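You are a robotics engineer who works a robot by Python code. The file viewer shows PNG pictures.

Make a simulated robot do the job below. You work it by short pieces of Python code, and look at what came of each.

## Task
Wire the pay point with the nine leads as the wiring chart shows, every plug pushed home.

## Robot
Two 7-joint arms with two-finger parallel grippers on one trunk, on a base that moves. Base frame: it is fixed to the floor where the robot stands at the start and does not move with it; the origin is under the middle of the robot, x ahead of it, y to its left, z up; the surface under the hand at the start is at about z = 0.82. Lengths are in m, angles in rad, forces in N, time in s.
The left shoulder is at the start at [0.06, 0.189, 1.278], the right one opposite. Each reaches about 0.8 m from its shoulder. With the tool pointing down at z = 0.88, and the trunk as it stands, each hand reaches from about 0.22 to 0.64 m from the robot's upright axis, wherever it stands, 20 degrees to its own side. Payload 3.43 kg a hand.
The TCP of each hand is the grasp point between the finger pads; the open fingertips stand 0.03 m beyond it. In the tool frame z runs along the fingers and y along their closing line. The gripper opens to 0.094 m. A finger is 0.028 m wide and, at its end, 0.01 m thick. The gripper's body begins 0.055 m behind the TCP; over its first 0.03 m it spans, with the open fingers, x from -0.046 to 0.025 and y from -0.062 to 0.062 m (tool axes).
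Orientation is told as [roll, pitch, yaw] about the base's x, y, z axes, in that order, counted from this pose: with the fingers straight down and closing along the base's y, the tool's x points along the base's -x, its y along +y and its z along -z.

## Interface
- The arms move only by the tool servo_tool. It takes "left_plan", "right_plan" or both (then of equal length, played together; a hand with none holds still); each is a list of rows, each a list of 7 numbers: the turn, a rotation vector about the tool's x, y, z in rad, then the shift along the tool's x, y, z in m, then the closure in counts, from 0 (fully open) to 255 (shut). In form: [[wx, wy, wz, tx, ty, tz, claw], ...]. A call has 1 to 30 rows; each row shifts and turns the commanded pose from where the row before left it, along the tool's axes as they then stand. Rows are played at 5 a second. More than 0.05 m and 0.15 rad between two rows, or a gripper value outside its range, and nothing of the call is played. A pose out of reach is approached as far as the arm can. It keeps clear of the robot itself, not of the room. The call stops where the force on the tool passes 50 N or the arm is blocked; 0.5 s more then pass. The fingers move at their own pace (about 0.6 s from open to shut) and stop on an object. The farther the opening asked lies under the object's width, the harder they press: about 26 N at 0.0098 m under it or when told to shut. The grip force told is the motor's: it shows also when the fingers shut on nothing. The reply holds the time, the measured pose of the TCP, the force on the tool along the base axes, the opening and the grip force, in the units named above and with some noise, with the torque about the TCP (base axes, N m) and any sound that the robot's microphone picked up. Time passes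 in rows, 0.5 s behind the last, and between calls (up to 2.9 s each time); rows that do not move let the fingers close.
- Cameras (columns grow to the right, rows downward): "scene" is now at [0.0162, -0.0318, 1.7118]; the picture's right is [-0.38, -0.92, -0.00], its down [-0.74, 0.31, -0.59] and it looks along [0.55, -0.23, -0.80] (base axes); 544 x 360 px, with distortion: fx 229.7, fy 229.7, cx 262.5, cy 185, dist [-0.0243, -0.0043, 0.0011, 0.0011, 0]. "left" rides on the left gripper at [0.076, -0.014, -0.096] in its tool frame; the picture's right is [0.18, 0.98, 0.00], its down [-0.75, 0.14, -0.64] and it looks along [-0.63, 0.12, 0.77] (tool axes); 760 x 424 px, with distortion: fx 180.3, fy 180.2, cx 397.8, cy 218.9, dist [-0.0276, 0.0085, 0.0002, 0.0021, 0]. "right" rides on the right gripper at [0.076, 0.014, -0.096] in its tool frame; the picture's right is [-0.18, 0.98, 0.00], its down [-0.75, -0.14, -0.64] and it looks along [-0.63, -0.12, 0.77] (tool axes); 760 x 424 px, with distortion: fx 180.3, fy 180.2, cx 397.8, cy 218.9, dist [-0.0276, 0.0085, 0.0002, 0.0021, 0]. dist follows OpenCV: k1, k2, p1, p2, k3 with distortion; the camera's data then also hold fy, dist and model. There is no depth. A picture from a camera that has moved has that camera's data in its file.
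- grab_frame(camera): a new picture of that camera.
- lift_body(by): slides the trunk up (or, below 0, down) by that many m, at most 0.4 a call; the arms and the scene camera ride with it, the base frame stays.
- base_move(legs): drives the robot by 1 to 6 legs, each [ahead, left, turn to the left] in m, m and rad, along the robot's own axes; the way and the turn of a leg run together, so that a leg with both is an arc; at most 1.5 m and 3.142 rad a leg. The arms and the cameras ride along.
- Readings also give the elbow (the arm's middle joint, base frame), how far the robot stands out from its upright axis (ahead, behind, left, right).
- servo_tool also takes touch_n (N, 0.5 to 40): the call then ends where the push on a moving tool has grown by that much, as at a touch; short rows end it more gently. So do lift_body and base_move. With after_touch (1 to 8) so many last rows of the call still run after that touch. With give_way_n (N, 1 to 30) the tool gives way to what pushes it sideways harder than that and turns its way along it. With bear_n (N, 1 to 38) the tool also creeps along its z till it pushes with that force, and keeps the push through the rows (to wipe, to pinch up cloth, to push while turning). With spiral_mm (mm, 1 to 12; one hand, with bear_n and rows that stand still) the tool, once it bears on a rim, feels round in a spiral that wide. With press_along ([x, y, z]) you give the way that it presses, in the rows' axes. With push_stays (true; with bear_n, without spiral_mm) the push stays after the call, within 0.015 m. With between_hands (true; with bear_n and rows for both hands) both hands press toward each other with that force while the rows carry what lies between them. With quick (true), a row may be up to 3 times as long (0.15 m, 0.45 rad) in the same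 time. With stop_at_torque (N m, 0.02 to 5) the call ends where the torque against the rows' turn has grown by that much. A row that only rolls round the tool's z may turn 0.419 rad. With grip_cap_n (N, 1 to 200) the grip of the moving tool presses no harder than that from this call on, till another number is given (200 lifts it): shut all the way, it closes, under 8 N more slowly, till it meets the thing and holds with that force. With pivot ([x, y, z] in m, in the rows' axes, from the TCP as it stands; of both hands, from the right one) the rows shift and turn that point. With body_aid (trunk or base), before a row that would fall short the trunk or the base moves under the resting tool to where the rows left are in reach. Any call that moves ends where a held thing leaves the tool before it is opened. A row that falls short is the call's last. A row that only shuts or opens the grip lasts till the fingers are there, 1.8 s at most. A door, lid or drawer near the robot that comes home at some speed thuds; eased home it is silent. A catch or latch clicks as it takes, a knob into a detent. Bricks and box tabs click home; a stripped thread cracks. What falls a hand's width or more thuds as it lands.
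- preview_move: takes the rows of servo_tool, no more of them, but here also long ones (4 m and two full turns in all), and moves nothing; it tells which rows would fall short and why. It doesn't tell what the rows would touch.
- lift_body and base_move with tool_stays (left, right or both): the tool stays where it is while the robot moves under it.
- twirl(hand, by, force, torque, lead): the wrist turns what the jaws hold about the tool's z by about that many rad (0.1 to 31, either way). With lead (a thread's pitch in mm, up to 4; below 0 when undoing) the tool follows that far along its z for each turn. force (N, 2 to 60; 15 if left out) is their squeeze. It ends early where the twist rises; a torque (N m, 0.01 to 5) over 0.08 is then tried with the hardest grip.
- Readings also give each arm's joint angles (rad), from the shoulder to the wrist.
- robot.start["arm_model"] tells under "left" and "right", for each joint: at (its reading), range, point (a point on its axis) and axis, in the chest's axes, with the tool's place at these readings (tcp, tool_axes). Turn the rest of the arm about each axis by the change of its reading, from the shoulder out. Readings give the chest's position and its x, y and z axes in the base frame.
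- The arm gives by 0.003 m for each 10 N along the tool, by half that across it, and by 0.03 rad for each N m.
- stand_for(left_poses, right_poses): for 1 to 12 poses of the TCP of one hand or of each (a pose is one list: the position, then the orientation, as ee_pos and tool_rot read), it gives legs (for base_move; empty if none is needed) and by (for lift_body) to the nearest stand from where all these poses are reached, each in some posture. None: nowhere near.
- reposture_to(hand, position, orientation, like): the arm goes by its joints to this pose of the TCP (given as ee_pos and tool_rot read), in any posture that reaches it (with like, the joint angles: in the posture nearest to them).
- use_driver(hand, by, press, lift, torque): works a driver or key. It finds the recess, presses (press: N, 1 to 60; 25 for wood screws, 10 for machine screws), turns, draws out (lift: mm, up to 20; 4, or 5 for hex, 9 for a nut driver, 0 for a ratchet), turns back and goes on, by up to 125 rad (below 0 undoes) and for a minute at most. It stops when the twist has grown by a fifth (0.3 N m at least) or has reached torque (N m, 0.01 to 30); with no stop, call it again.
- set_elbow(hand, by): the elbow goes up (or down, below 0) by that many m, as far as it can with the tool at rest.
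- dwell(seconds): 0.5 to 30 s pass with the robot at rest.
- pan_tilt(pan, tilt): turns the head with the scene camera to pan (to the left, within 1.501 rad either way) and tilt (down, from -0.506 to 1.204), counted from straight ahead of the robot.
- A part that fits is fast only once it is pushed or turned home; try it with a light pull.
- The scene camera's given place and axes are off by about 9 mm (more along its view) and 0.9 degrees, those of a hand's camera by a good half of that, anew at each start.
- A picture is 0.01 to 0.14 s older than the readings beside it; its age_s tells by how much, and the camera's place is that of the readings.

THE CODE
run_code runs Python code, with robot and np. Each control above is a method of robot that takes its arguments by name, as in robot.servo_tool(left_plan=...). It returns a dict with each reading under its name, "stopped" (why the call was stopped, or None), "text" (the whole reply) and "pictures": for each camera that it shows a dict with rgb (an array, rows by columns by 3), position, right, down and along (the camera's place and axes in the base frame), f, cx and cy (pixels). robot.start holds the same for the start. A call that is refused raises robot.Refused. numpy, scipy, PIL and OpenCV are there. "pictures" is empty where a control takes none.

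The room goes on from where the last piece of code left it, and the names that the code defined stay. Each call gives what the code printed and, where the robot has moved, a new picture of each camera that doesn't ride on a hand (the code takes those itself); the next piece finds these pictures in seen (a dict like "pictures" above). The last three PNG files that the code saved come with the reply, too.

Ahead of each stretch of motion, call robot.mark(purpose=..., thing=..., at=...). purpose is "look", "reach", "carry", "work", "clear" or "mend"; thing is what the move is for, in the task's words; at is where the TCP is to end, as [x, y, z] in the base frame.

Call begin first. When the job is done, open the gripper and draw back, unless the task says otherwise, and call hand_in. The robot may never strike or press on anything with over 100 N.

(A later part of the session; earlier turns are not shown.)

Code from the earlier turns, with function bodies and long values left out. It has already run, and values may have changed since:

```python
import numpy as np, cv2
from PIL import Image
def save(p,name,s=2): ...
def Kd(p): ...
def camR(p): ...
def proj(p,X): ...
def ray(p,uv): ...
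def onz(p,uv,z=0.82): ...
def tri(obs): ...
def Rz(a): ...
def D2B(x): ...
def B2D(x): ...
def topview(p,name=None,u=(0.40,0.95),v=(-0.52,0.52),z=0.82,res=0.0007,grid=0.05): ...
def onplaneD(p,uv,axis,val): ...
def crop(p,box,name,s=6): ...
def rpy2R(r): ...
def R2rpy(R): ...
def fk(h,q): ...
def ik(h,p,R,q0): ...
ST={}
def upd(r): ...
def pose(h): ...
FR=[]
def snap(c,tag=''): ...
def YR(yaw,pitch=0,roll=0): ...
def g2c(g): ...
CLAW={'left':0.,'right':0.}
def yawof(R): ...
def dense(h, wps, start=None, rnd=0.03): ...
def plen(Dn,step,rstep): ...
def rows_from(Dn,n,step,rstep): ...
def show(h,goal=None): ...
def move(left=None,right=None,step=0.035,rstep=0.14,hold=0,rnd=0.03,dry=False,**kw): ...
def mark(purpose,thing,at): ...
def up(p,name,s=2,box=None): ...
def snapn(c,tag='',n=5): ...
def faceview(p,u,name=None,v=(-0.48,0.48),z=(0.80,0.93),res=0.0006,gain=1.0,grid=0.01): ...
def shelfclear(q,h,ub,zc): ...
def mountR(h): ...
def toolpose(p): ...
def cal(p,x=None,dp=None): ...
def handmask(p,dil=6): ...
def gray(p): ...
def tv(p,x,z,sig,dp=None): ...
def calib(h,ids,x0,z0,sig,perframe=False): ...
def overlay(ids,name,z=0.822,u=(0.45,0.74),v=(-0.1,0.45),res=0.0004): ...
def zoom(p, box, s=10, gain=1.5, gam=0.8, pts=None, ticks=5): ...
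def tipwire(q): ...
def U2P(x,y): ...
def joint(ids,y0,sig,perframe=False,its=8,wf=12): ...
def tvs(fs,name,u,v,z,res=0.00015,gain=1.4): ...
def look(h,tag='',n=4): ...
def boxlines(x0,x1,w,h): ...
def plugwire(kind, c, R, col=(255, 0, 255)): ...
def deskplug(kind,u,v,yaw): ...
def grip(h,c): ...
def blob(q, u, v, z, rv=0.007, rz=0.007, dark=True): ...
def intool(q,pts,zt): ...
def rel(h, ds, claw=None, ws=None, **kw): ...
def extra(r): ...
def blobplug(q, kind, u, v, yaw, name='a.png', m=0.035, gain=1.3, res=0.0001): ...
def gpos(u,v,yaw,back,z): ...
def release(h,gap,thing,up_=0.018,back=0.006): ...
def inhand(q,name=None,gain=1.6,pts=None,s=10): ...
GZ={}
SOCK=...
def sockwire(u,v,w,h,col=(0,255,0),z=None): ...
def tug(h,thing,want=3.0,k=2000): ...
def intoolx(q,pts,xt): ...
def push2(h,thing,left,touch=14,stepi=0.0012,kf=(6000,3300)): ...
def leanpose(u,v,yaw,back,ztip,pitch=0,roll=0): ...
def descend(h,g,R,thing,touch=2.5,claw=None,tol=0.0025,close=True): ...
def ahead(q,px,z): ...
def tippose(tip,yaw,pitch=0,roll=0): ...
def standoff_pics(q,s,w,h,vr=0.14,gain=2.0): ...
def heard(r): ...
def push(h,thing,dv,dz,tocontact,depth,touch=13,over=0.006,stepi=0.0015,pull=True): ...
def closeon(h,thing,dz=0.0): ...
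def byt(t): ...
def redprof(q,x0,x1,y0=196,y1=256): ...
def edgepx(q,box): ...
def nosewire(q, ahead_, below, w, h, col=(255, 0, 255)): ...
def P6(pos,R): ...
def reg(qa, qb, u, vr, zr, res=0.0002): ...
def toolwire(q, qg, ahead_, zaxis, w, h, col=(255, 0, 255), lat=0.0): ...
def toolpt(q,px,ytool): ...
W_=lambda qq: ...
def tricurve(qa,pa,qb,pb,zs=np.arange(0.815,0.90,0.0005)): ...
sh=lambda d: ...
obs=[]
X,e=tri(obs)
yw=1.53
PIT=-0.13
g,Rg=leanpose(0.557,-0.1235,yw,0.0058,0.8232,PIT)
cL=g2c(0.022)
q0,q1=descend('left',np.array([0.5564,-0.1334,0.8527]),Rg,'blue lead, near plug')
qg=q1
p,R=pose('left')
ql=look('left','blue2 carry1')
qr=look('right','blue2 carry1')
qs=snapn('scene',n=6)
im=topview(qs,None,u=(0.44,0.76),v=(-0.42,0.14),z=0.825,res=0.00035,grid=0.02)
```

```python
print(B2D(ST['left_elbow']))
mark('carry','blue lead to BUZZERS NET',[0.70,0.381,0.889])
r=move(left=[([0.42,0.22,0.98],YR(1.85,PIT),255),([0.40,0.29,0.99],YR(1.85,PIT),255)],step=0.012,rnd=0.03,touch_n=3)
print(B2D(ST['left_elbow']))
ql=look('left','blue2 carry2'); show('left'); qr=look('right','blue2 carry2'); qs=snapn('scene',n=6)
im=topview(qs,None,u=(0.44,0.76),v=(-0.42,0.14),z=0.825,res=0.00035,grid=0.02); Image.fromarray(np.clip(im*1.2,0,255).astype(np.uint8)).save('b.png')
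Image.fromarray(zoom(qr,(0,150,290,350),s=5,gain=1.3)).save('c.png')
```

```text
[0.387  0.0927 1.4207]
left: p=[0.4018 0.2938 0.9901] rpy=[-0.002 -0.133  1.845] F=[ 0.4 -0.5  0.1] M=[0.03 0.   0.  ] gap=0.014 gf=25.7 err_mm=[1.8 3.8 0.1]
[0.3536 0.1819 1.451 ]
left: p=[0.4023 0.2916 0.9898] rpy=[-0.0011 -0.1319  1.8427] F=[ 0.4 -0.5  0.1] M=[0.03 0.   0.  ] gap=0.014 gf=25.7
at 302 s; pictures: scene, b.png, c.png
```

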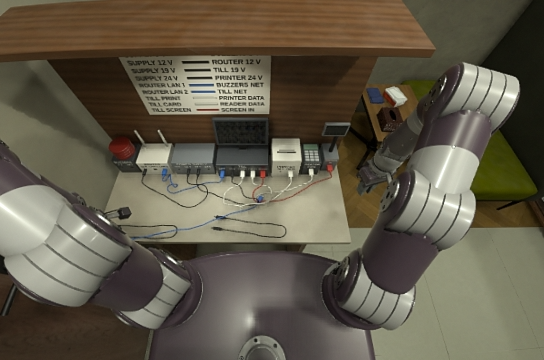

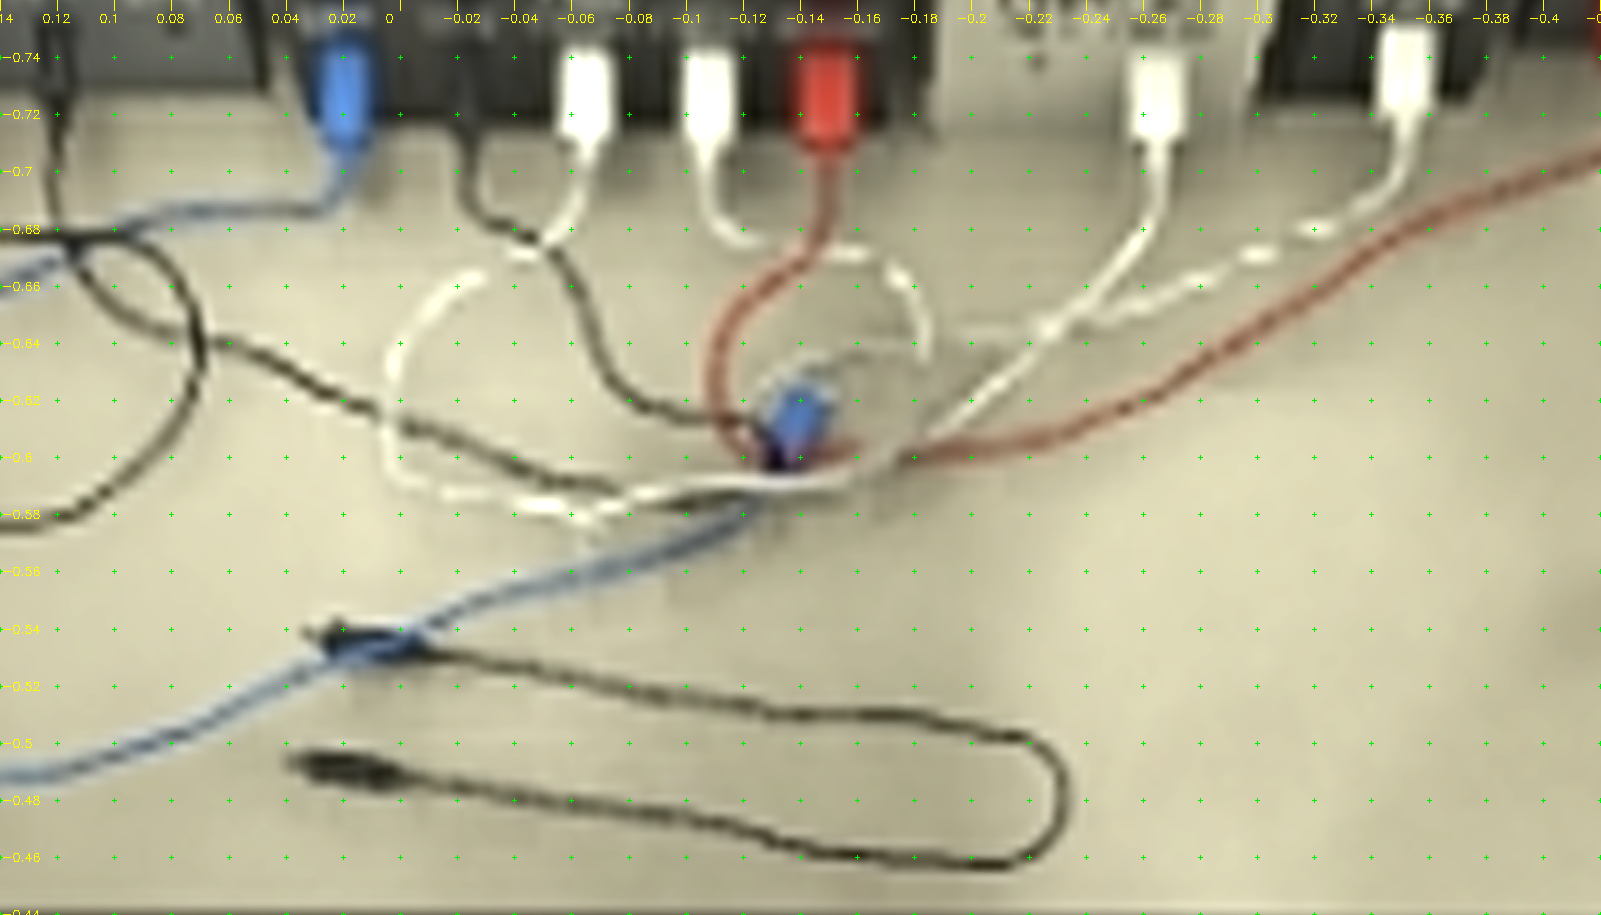

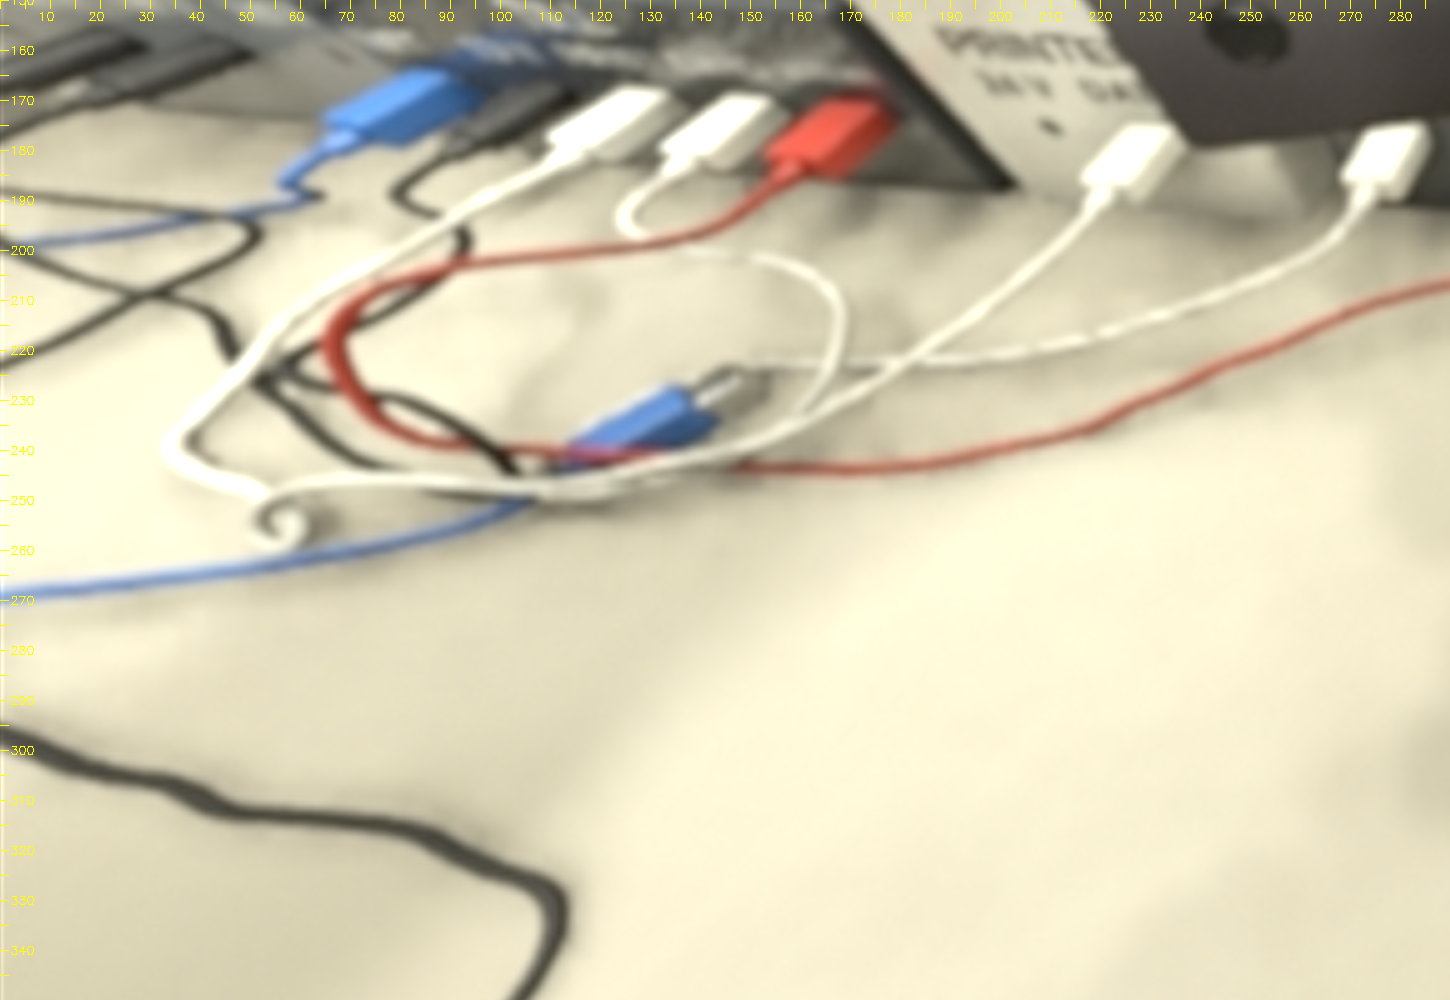

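```python
r=move(left=[([0.325,0.345,0.985],YR(1.95,PIT),255)],step=0.012,rnd=0.03,touch_n=3)
ql=look('left','blue2 carry3'); show('left'); qr=look('right','blue2 carry3'); qs=snapn('scene',n=8)
im=topview(qs,None,u=(0.44,0.76),v=(-0.32,0.24),z=0.825,res=0.00035,grid=0.02); Image.fromarray(np.clip(im*1.2,0,255).astype(np.uint8)).save('b.png')
Image.fromarray(zoom(qr,(0,150,290,350),s=5,gain=1.3)).save('c.png')
```

```text
left: p=[0.3226 0.3457 0.9856] rpy=[-0.001 -0.129  1.96 ] F=[ 0.5 -0.3  0. ] M=[0.03 0.01 0.01] gap=0.014 gf=25.7 err_mm=[-2.4  0.7  0.6]
left: p=[0.3218 0.3459 0.9865] rpy=[-0.0015 -0.1274  1.9587] F=[ 0.5 -0.3  0. ] M=[0.03 0.01 0.01] gap=0.014 gf=25.7
at 307 s; pictures: scene, b.png, c.png
```

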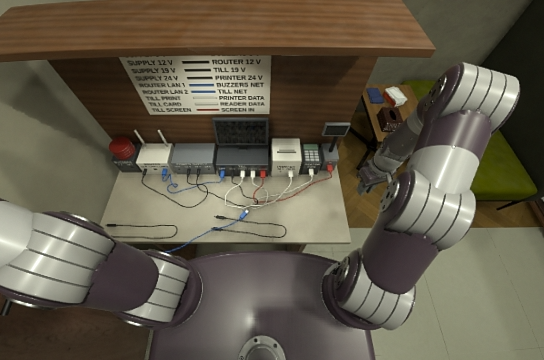

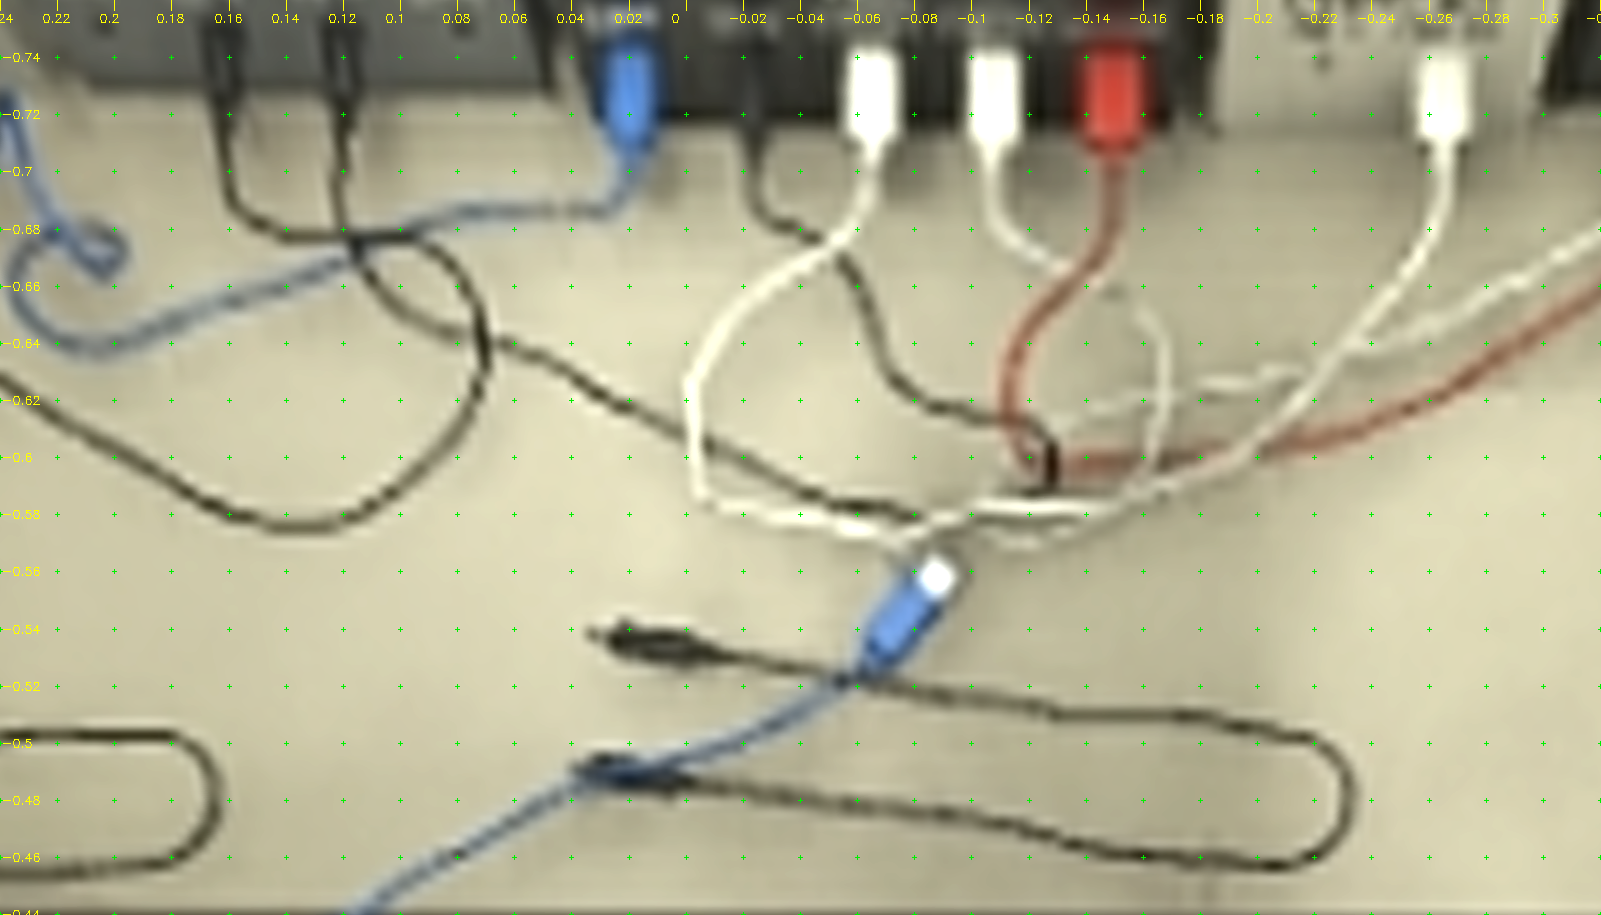

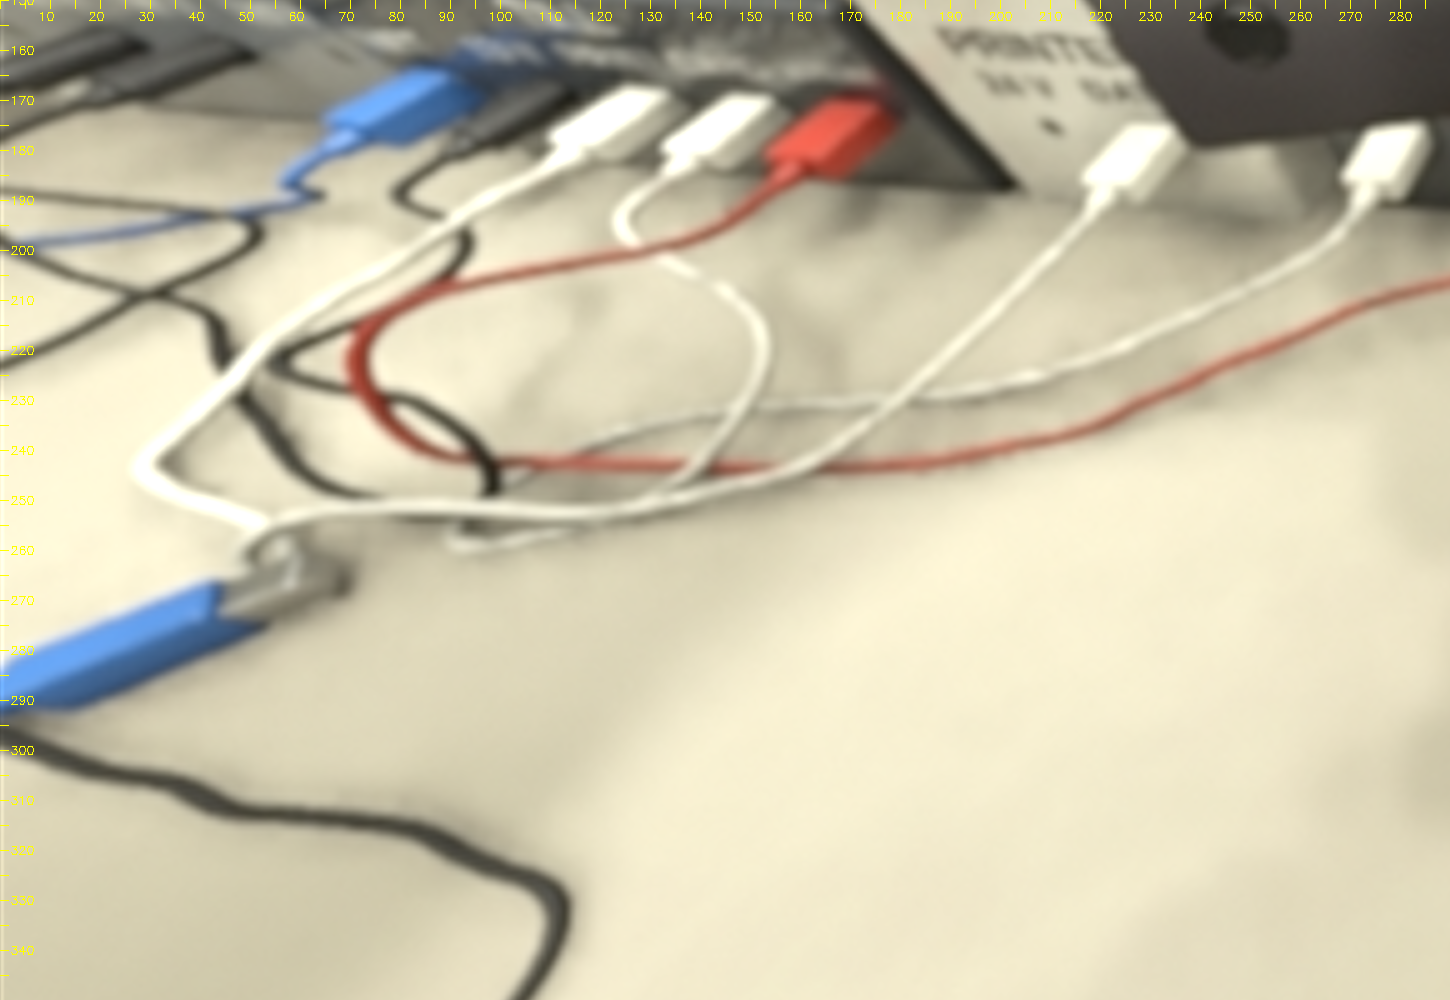

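```python
def armpts(h,qj=None):
    qj=np.array(ST[h+'_joint angles']) if qj is None else qj
    t,Rr,pts=fk(h,qj); C=np.array(ST['chest position']); A=np.array(ST['chest axes'])
    return B2D(C+pts@A), B2D(C+t@A)
pts,t=armpts('left'); print(np.round(pts,3),t,pose('left')[0],B2D(ST['left_elbow']))
```

```text
[[0.258 0.041 1.106]
 [0.258 0.041 1.206]
 [0.272 0.094 1.355]
 [0.306 0.225 1.444]
 [0.32  0.278 1.369]
 [0.331 0.322 1.191]
 [0.328 0.33  1.121]] [0.322  0.3458 0.9874] [0.3218 0.3459 0.9865] [0.3055 0.2226 1.4419]
at 307 s; pictures: none, as the robot has not moved
```

```python
ah=ahead(qg,[(366,207.3)],0.831)[0]; print('body front',ah)
u,v=SOCK['bnet']; Tz=GZ['left']+0.0353+0.0005; T=np.array([u-ah[0]-0.011-0.009,v+0.0003,Tz])
mark('carry','blue lead to BUZZERS NET',T)
r=move(left=[([0.43,0.35,1.03],YR(1.55,PIT),255),([0.57,0.362,1.03],YR(1.0,PIT),255)],step=0.028,rnd=0.04)
r=upd(robot.base_move(legs=[[0.0,0.148,0.0]],tool_stays='left')); extra(r); print(B2D(ST['chest position'])); show('left'); show('right')
r=move(left=[([0.645,0.378,0.96],YR(0.25,PIT),255),([T[0]-0.018,T[1],Tz+0.008],YR(0,PIT),255),([T[0]-0.008,T[1],Tz],YR(0,PIT),255),(T,YR(0,PIT),255)],step=0.022,rnd=0.012)
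q=look('left','bnet_standoff'); show('left')
standoff_pics(q,'bnet',0.0125,0.009,vr=0.11,gain=2.4)
```

```text
body front [ 0.0245  0.0027 -0.0225]
left: p=[0.5716 0.3602 1.0288] rpy=[ 0.001 -0.131  0.998] F=[-0.2 -1.   0.3] M=[-0.03 -0.03  0.01] gap=0.014 gf=26.1 err_mm=[ 1.6 -1.8 -1.2]
[ 0.1997 -0.0004  1.1983]
left: p=[0.572  0.3577 1.0278] rpy=[ 0.003 -0.132  0.998] F=[-0.4 -0.4 -0.5] M=[ 0.01 -0.01  0.  ] gap=0.014 gf=26.3
right: p=[ 0.5898 -0.3499  0.9641] rpy=[-0.001  0.003  0.296] F=[ 0.7  1.9 -0.8] M=[ 0.02 -0.   -0.01] gap=0.0176 gf=0.1
left: p=[0.6999 0.3813 0.8906] rpy=[-0.001 -0.133  0.003] F=[-0.4  0.6  0.8] M=[-0.03 -0.   -0.01] gap=0.014 gf=25.5 err_mm=[1.6 0.2 1.3]
left: p=[0.6975 0.3816 0.8903] rpy=[-0.0017 -0.1342  0.0034] F=[-0.4  0.6  0.8] M=[-0.03 -0.   -0.01] gap=0.014 gf=25.5
at 317 s; pictures: scene, a.png, b.png, c.png
```

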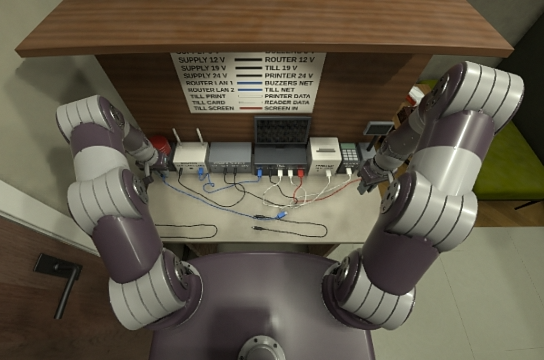

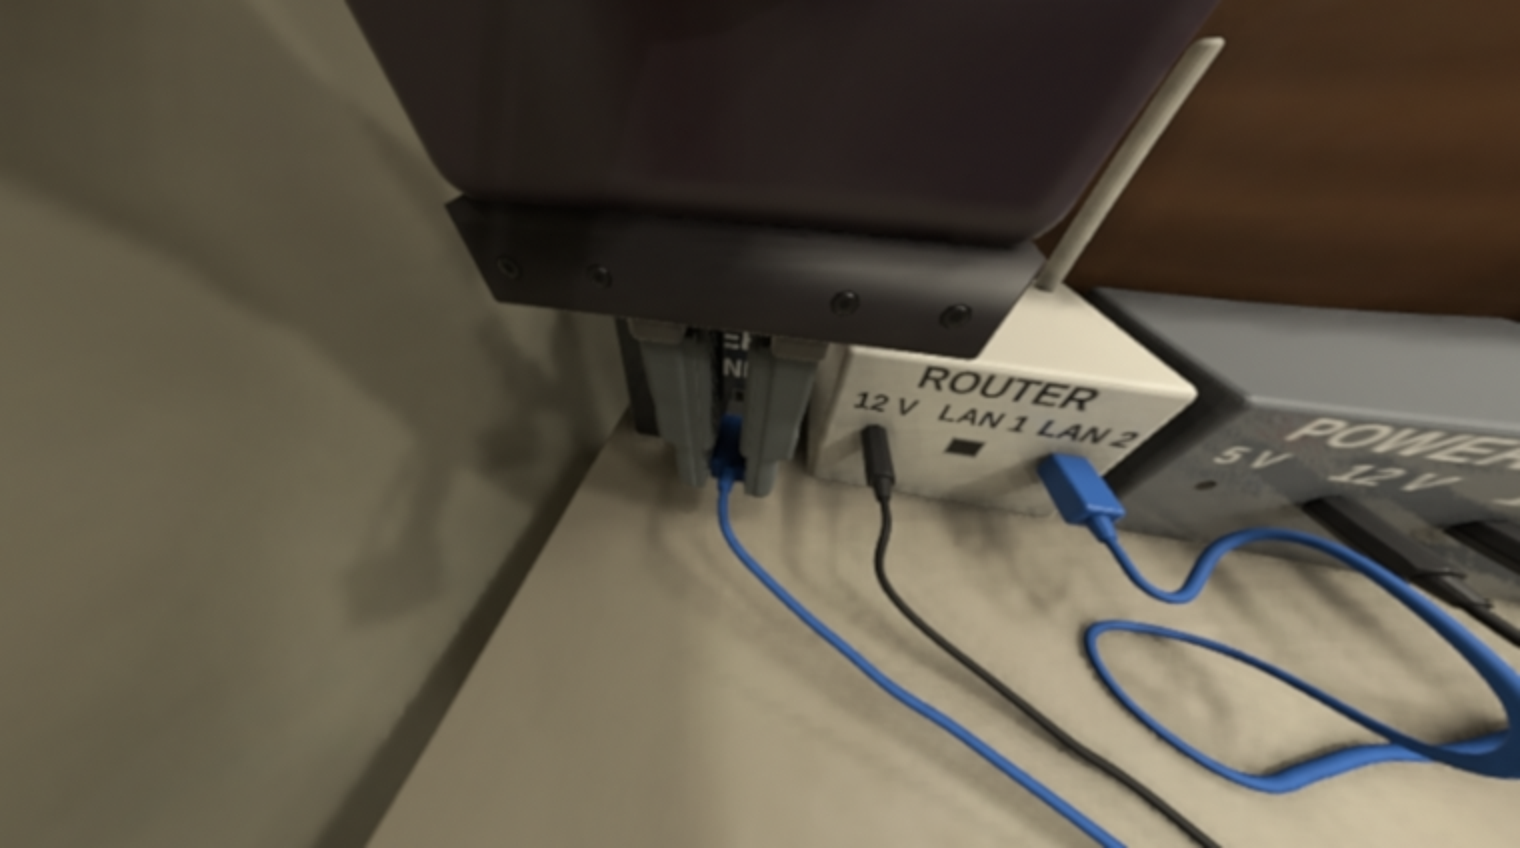

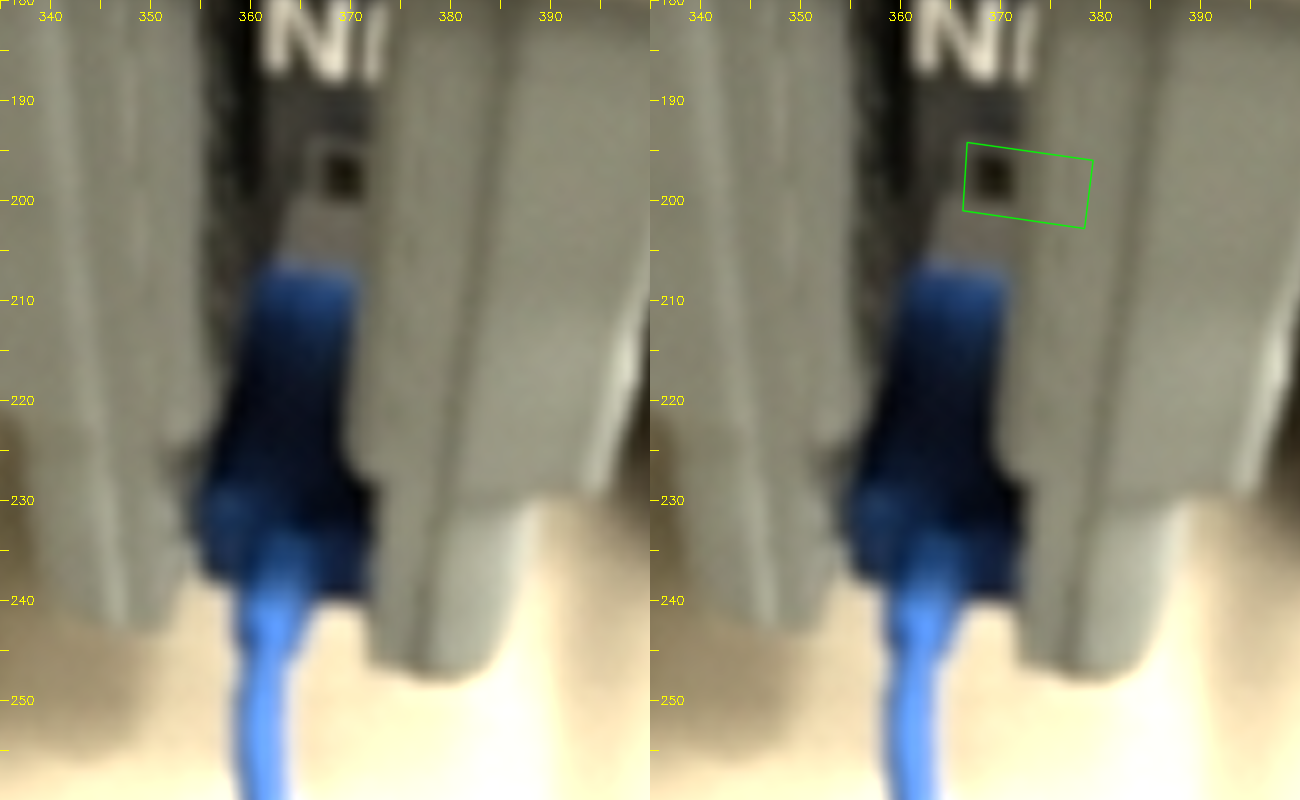

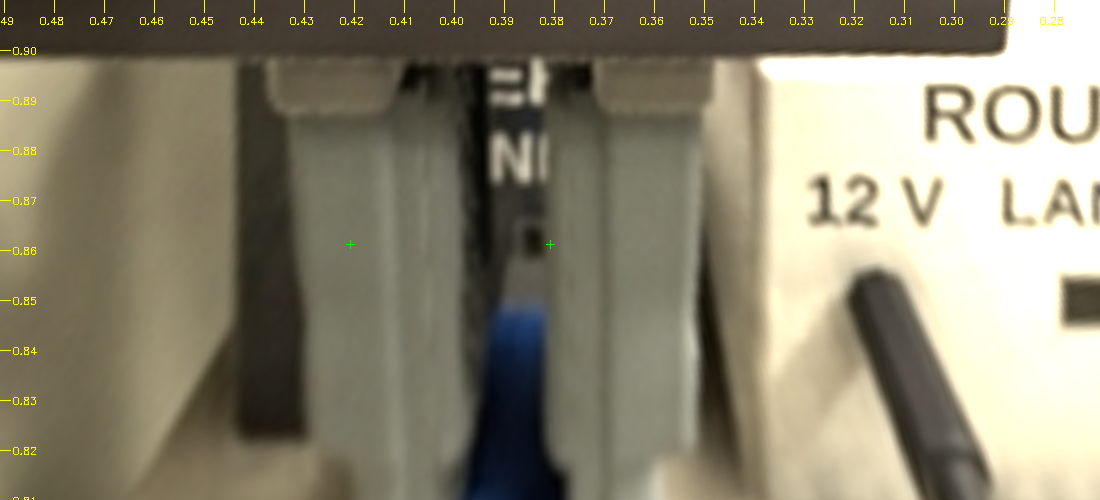

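```python
p,R=pose('left'); mark('work','blue plug in BUZZERS NET',p+[0.02,-0.0012,-0.001])
r=rel('left',[[0.0033,-0.0006,-0.0005]]*2,touch_n=5)
q=look('left','bnet near',n=8); show('left')
W_=lambda qq:toolwire(qq,qg,0.0245+0.011,0.8255,0.011,0.008,lat=0.0005)
a=zoom(q,(350,185,382,217),s=20,gain=3,gam=1.0); b=zoom(q,(350,185,382,217),s=20,gain=3,gam=1.0,pts=W_(q)+sockwire(0.7428,0.3803,0.012,0.0085,z=0.8605))
Image.fromarray(np.hstack([a,b])).save('a.png')
```

```text
left: p=[0.7047 0.3799 0.8892] rpy=[-0.003 -0.134  0.005] F=[-0.8  0.  -0.1] M=[-0.02  0.03  0.  ] gap=0.014 gf=26.2
left: p=[0.7048 0.38   0.8904] rpy=[-0.0028 -0.135   0.004 ] F=[-0.8  0.  -0.1] M=[-0.02  0.03  0.  ] gap=0.014 gf=26.2
at 318 s; pictures: scene, a.png
```

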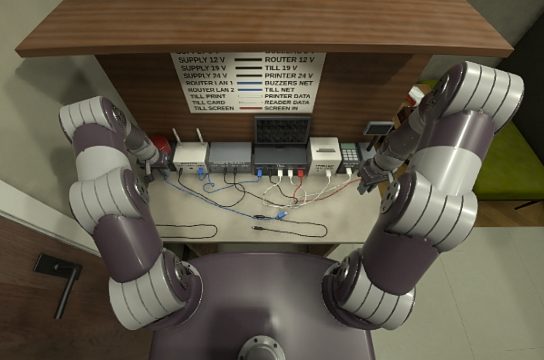

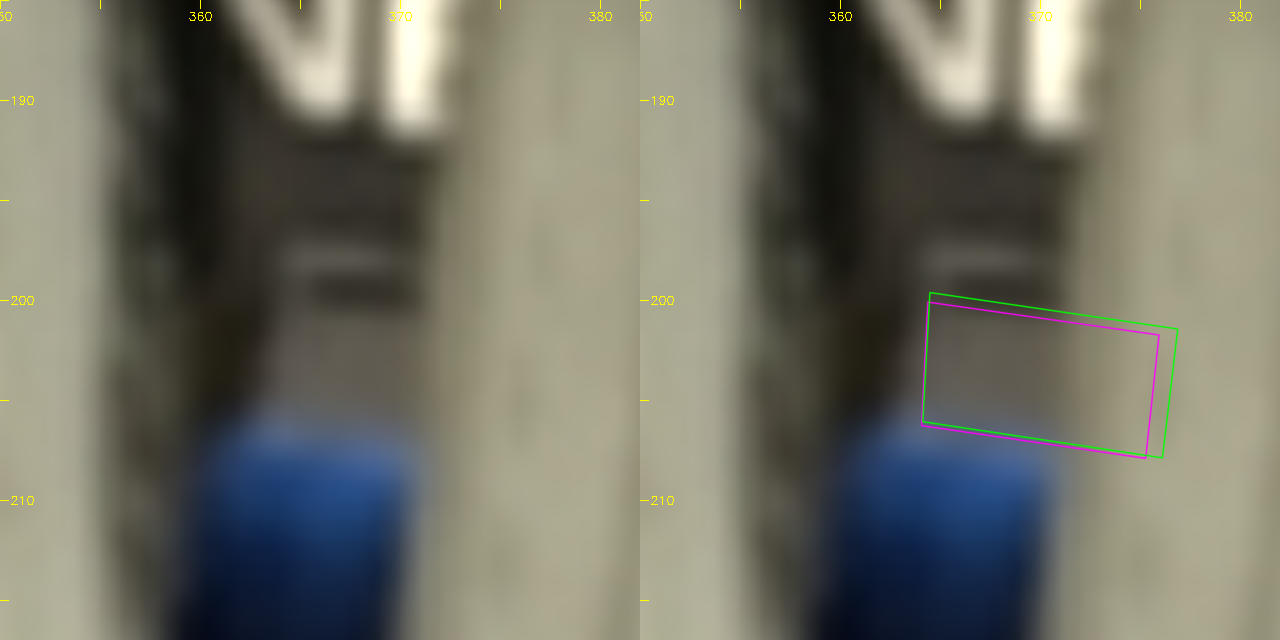

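```python
def finish(h,thing,dv,dz,left,touch=14,tag=None):
    p,R=pose(h); mark('work',thing,p+[left,dv,dz])
    r=rel(h,[[0.0011,dv,dz]]+[[0.0014,0,0]]*int(np.ceil((left+0.0065)/0.0014)),touch_n=touch)
    print('went',np.round((pose(h)[0]-p)*1000,1)); q=look(h,thing); show(h)
    if heard(r): tug(h,thing,want=2.5); q=look(h,thing+' done'); show(h)
    return q
q=finish('left','blue plug in BUZZERS NET',-0.0008,-0.0003,0.0135)
qs=snapn('scene',n=8); qr=look('right','blue2 far')
im=topview(qs,None,u=(0.44,0.76),v=(-0.20,0.36),z=0.825,res=0.00035,grid=0.02); Image.fromarray(np.clip(im*1.2,0,255).astype(np.uint8)).save('b.png')
Image.fromarray(zoom(qr,(20,180,220,320),s=7,gain=1.3)).save('c.png')
```

```text
>> stopped in row 15 (left hand): the force on the tool changed by as much as was asked; the commanded pose now lies on the row's line, as far along as the tool got | heard: snap | stopped in row 15 (left hand): the force on the tool changed by as much as was asked; the commanded pose now lies on the row's line, as far along as the tool got
left: p=[0.7187 0.381  0.889 ] rpy=[-0.005 -0.124  0.003] F=[-3.6  0.4  0. ] M=[ 0.02  0.07 -0.02] gap=0.014 gf=25.8
went [14.   1.  -1.4]
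left: p=[0.7177 0.3799 0.89  ] rpy=[-0.0056 -0.1257  0.0038] F=[-3.6  0.4  0. ] M=[ 0.02  0.07 -0.02] gap=0.014 gf=25.8
left: p=[0.7184 0.381  0.8887] rpy=[-0.004 -0.134  0.002] F=[ 4.5 -0.7 -1.8] M=[ 0.   -0.05 -0.05] gap=0.014 gf=26.3
left: p=[0.7174 0.3793 0.8886] rpy=[-0.0038 -0.1346  0.002 ] F=[ 4.5 -0.7 -1.8] M=[ 0.   -0.05 -0.05] gap=0.014 gf=26.3
at 322 s; pictures: scene, b.png, c.png
```

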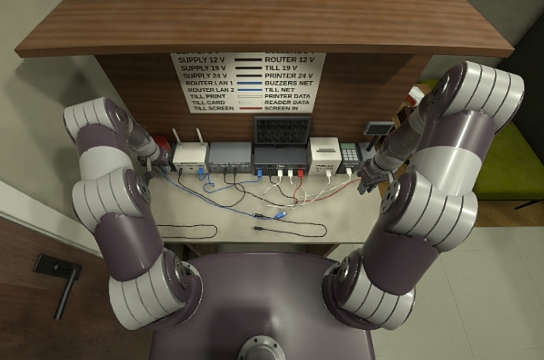

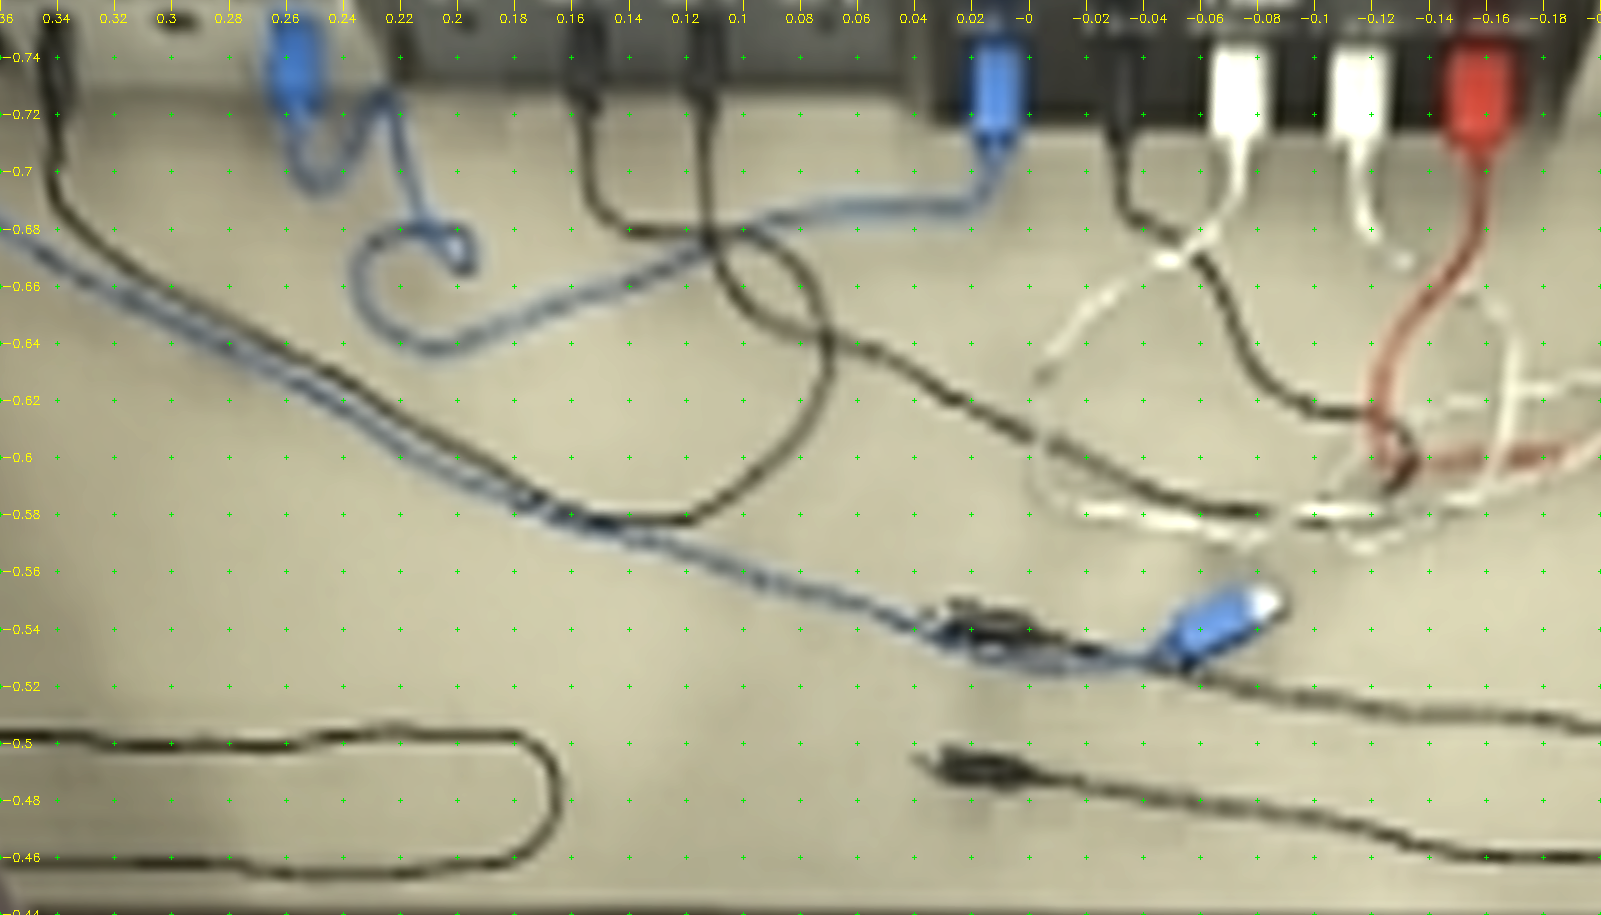

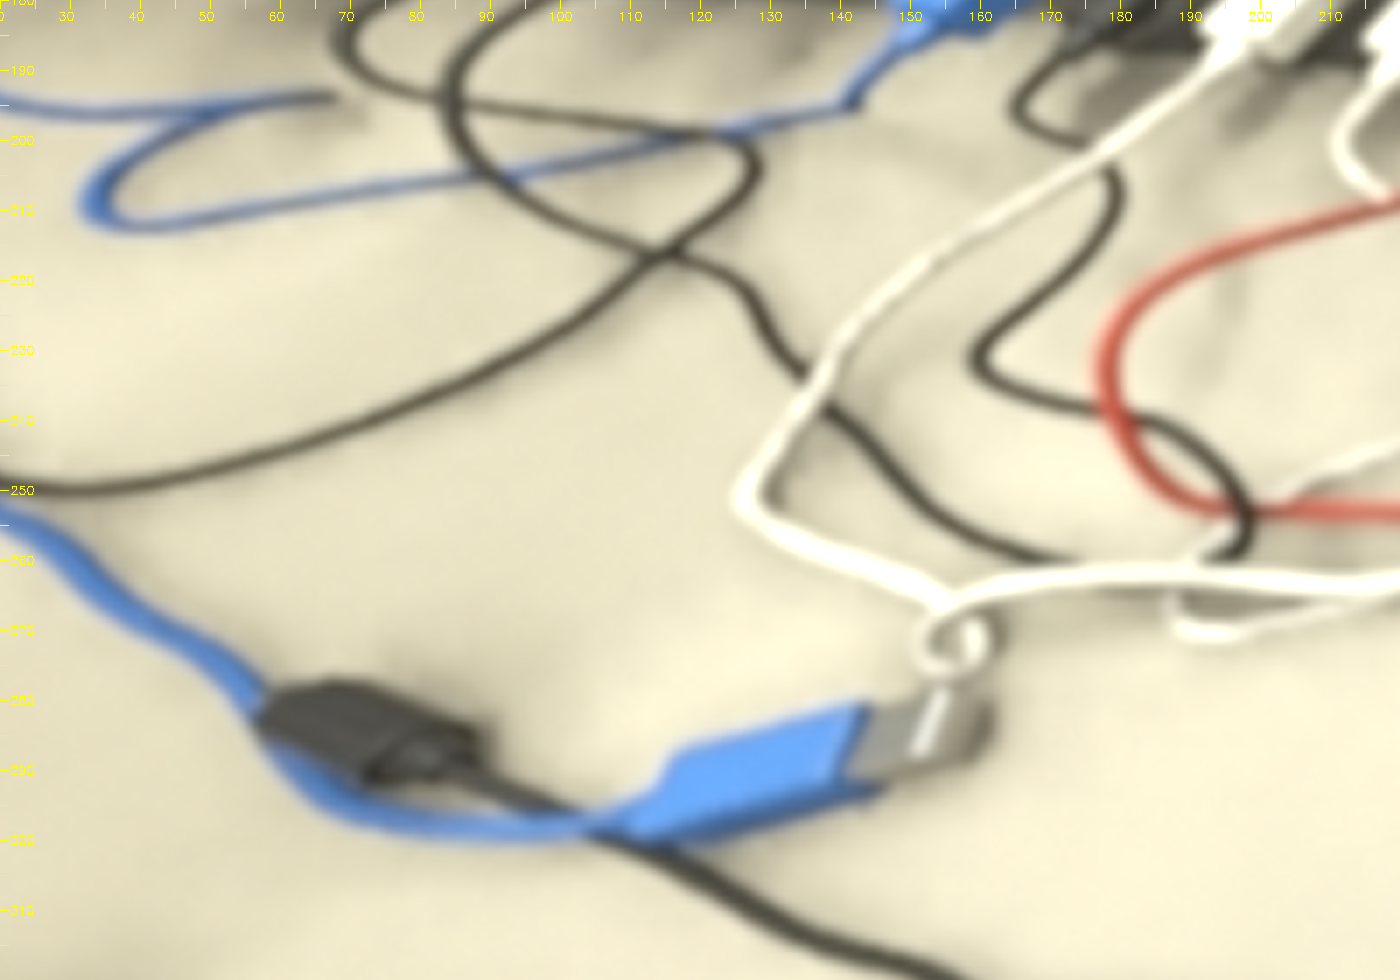

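```python
yw=-1.05; cL=g2c(0.022); g=gpos(0.541,-0.063,yw,0.006,0.853)
w0=release('left',0.022,'blue plug in BUZZERS NET',up_=0.02,back=0.02)
WL=w0+[([0.665,0.35,0.94],YR(-0.1,-0.08),cL),([0.56,0.05,0.945],YR(-0.85),cL),(g+[0,0.004,0.055],YR(yw),cL),(g+[0,0,0.026],YR(yw),cL)]
P_=robot.preview_move(left_plan=rows_from(dense('left',WL,rnd=0.015),24,0.03,0.14)); print(P_['text'])
if 'every row is in reach' in P_['text']:
    mark('reach','blue lead, second plug',g)
    r=move(left=WL,step=0.03,rnd=0.015)
    ql=look('left','blue2 far hover'); show('left')
    blobplug(ql,'blue',0.541,-0.063,yw,'a.png',m=0.035,res=0.0001,gain=1.4); up(ql,'b.png'); print(g)
```

```text
every row is in reach
left: p=[ 0.5369 -0.0561  0.8762] rpy=[-0.     0.001 -1.048] F=[0.1 0.1 0.9] M=[0.03 0.02 0.01] gap=0.0219 gf=0.1 err_mm=[-1.1  1.7 -2.8]
left: p=[ 0.5353 -0.0565  0.8769] rpy=[ 0.001   0.0013 -1.0463] F=[0.1 0.1 0.9] M=[0.03 0.02 0.01] gap=0.0219 gf=0.1
[ 0.538  -0.0578  0.853 ]
at 328 s; pictures: scene, a.png, b.png
```

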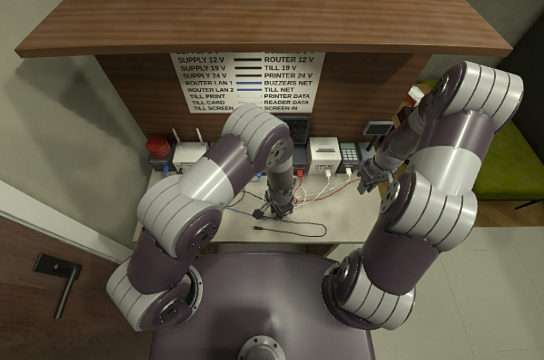

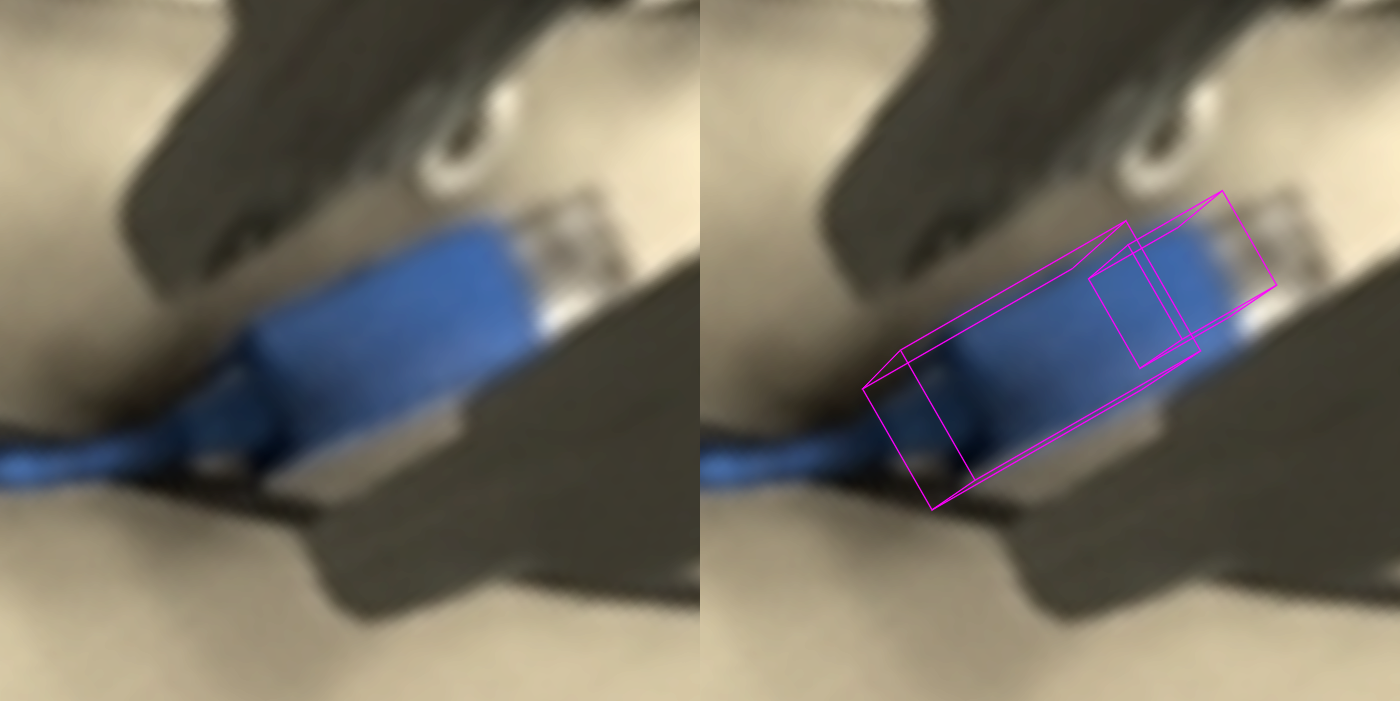

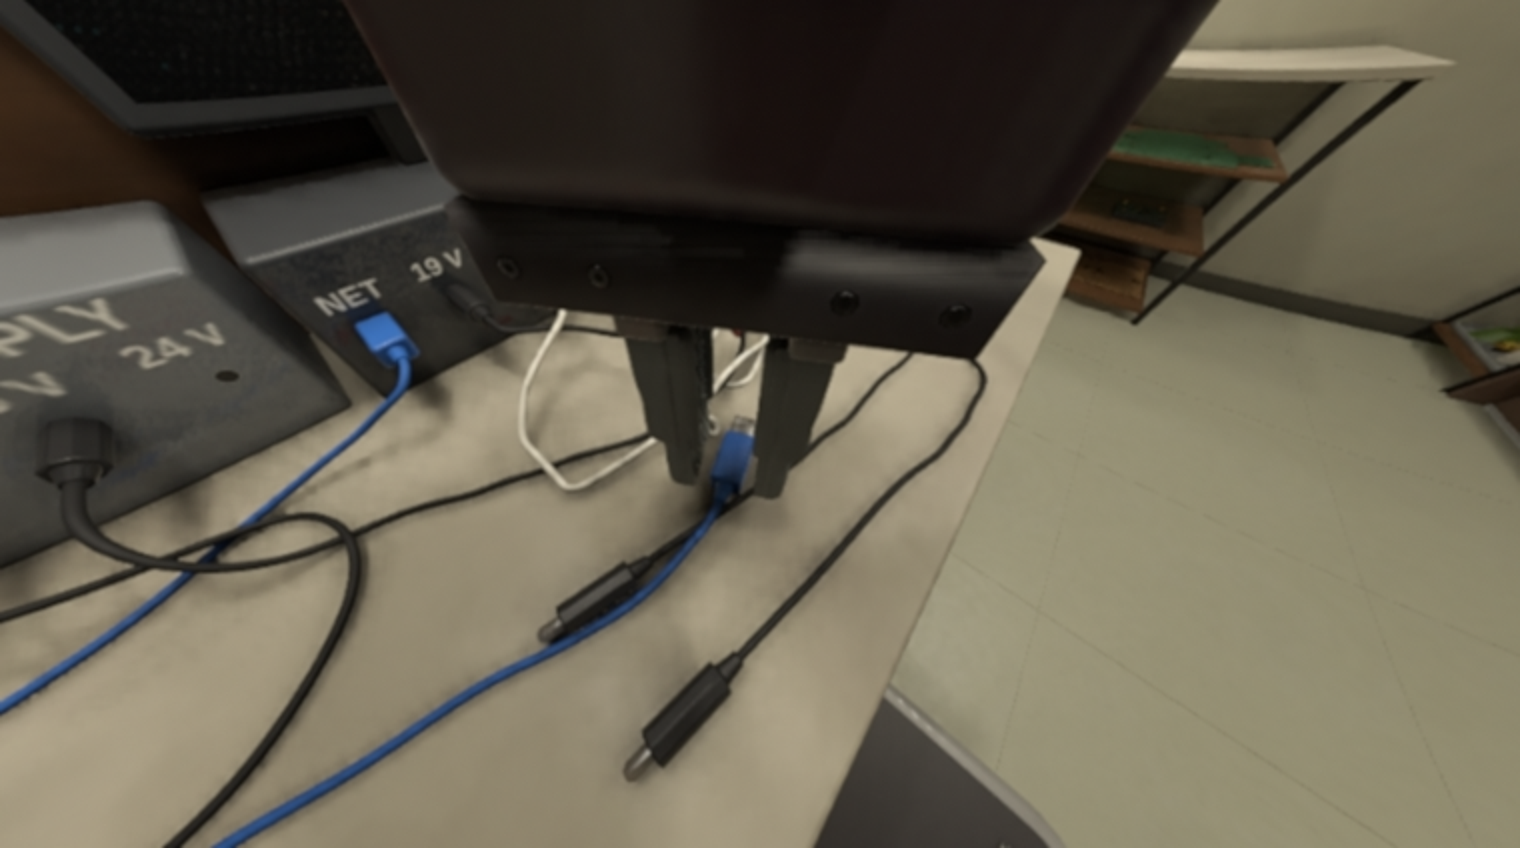

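```python
import inspect
print(pose('left'))
print(pose('right'))
print(SOCK)
print(CLAW, GZ)
```

```text
(array([ 0.5353, -0.0565,  0.8769]), array([[-0.5008,  0.8656,  0.0002],
       [ 0.8656,  0.5008,  0.0016],
       [ 0.0013,  0.001 , -1.    ]]))
(array([ 0.5896, -0.3497,  0.9638]), array([[-0.9565, -0.2917, -0.0032],
       [-0.2917,  0.9565,  0.0001],
       [ 0.003 ,  0.001 , -1.    ]]))
{'lan2': (0.7305, 0.2405), 'lan1': (0.7305, 0.2805), 'r12': (0.7305, 0.3205), 's5': (0.7305, 0.1832), 's12': (0.7305, 0.1432), 's19': (0.7305, 0.1032), 's24': (0.7305, 0.0632), 'tnet': (0.718, 0.007), 't19': (0.718, -0.033), 'tprint': (0.718, -0.073), 'tcard': (0.718, -0.113), 'tscreen': (0.718, -0.153), 'reader': (0.726, -0.3447), 'screen': (0.7445, -0.42), 'p24': (0.7175, -0.2235), 'pdata': (0.7175, -0.2635), 'bnet': (0.7428, 0.3808), 'b5': (0.7428, 0.4208)}
{'left': 195.44585987261146, 'right': 206.2738853503185} {'left': np.float64(0.8534974720909572), 'right': 0.8519}
at 328 s; pictures: none, as the robot has not moved
```

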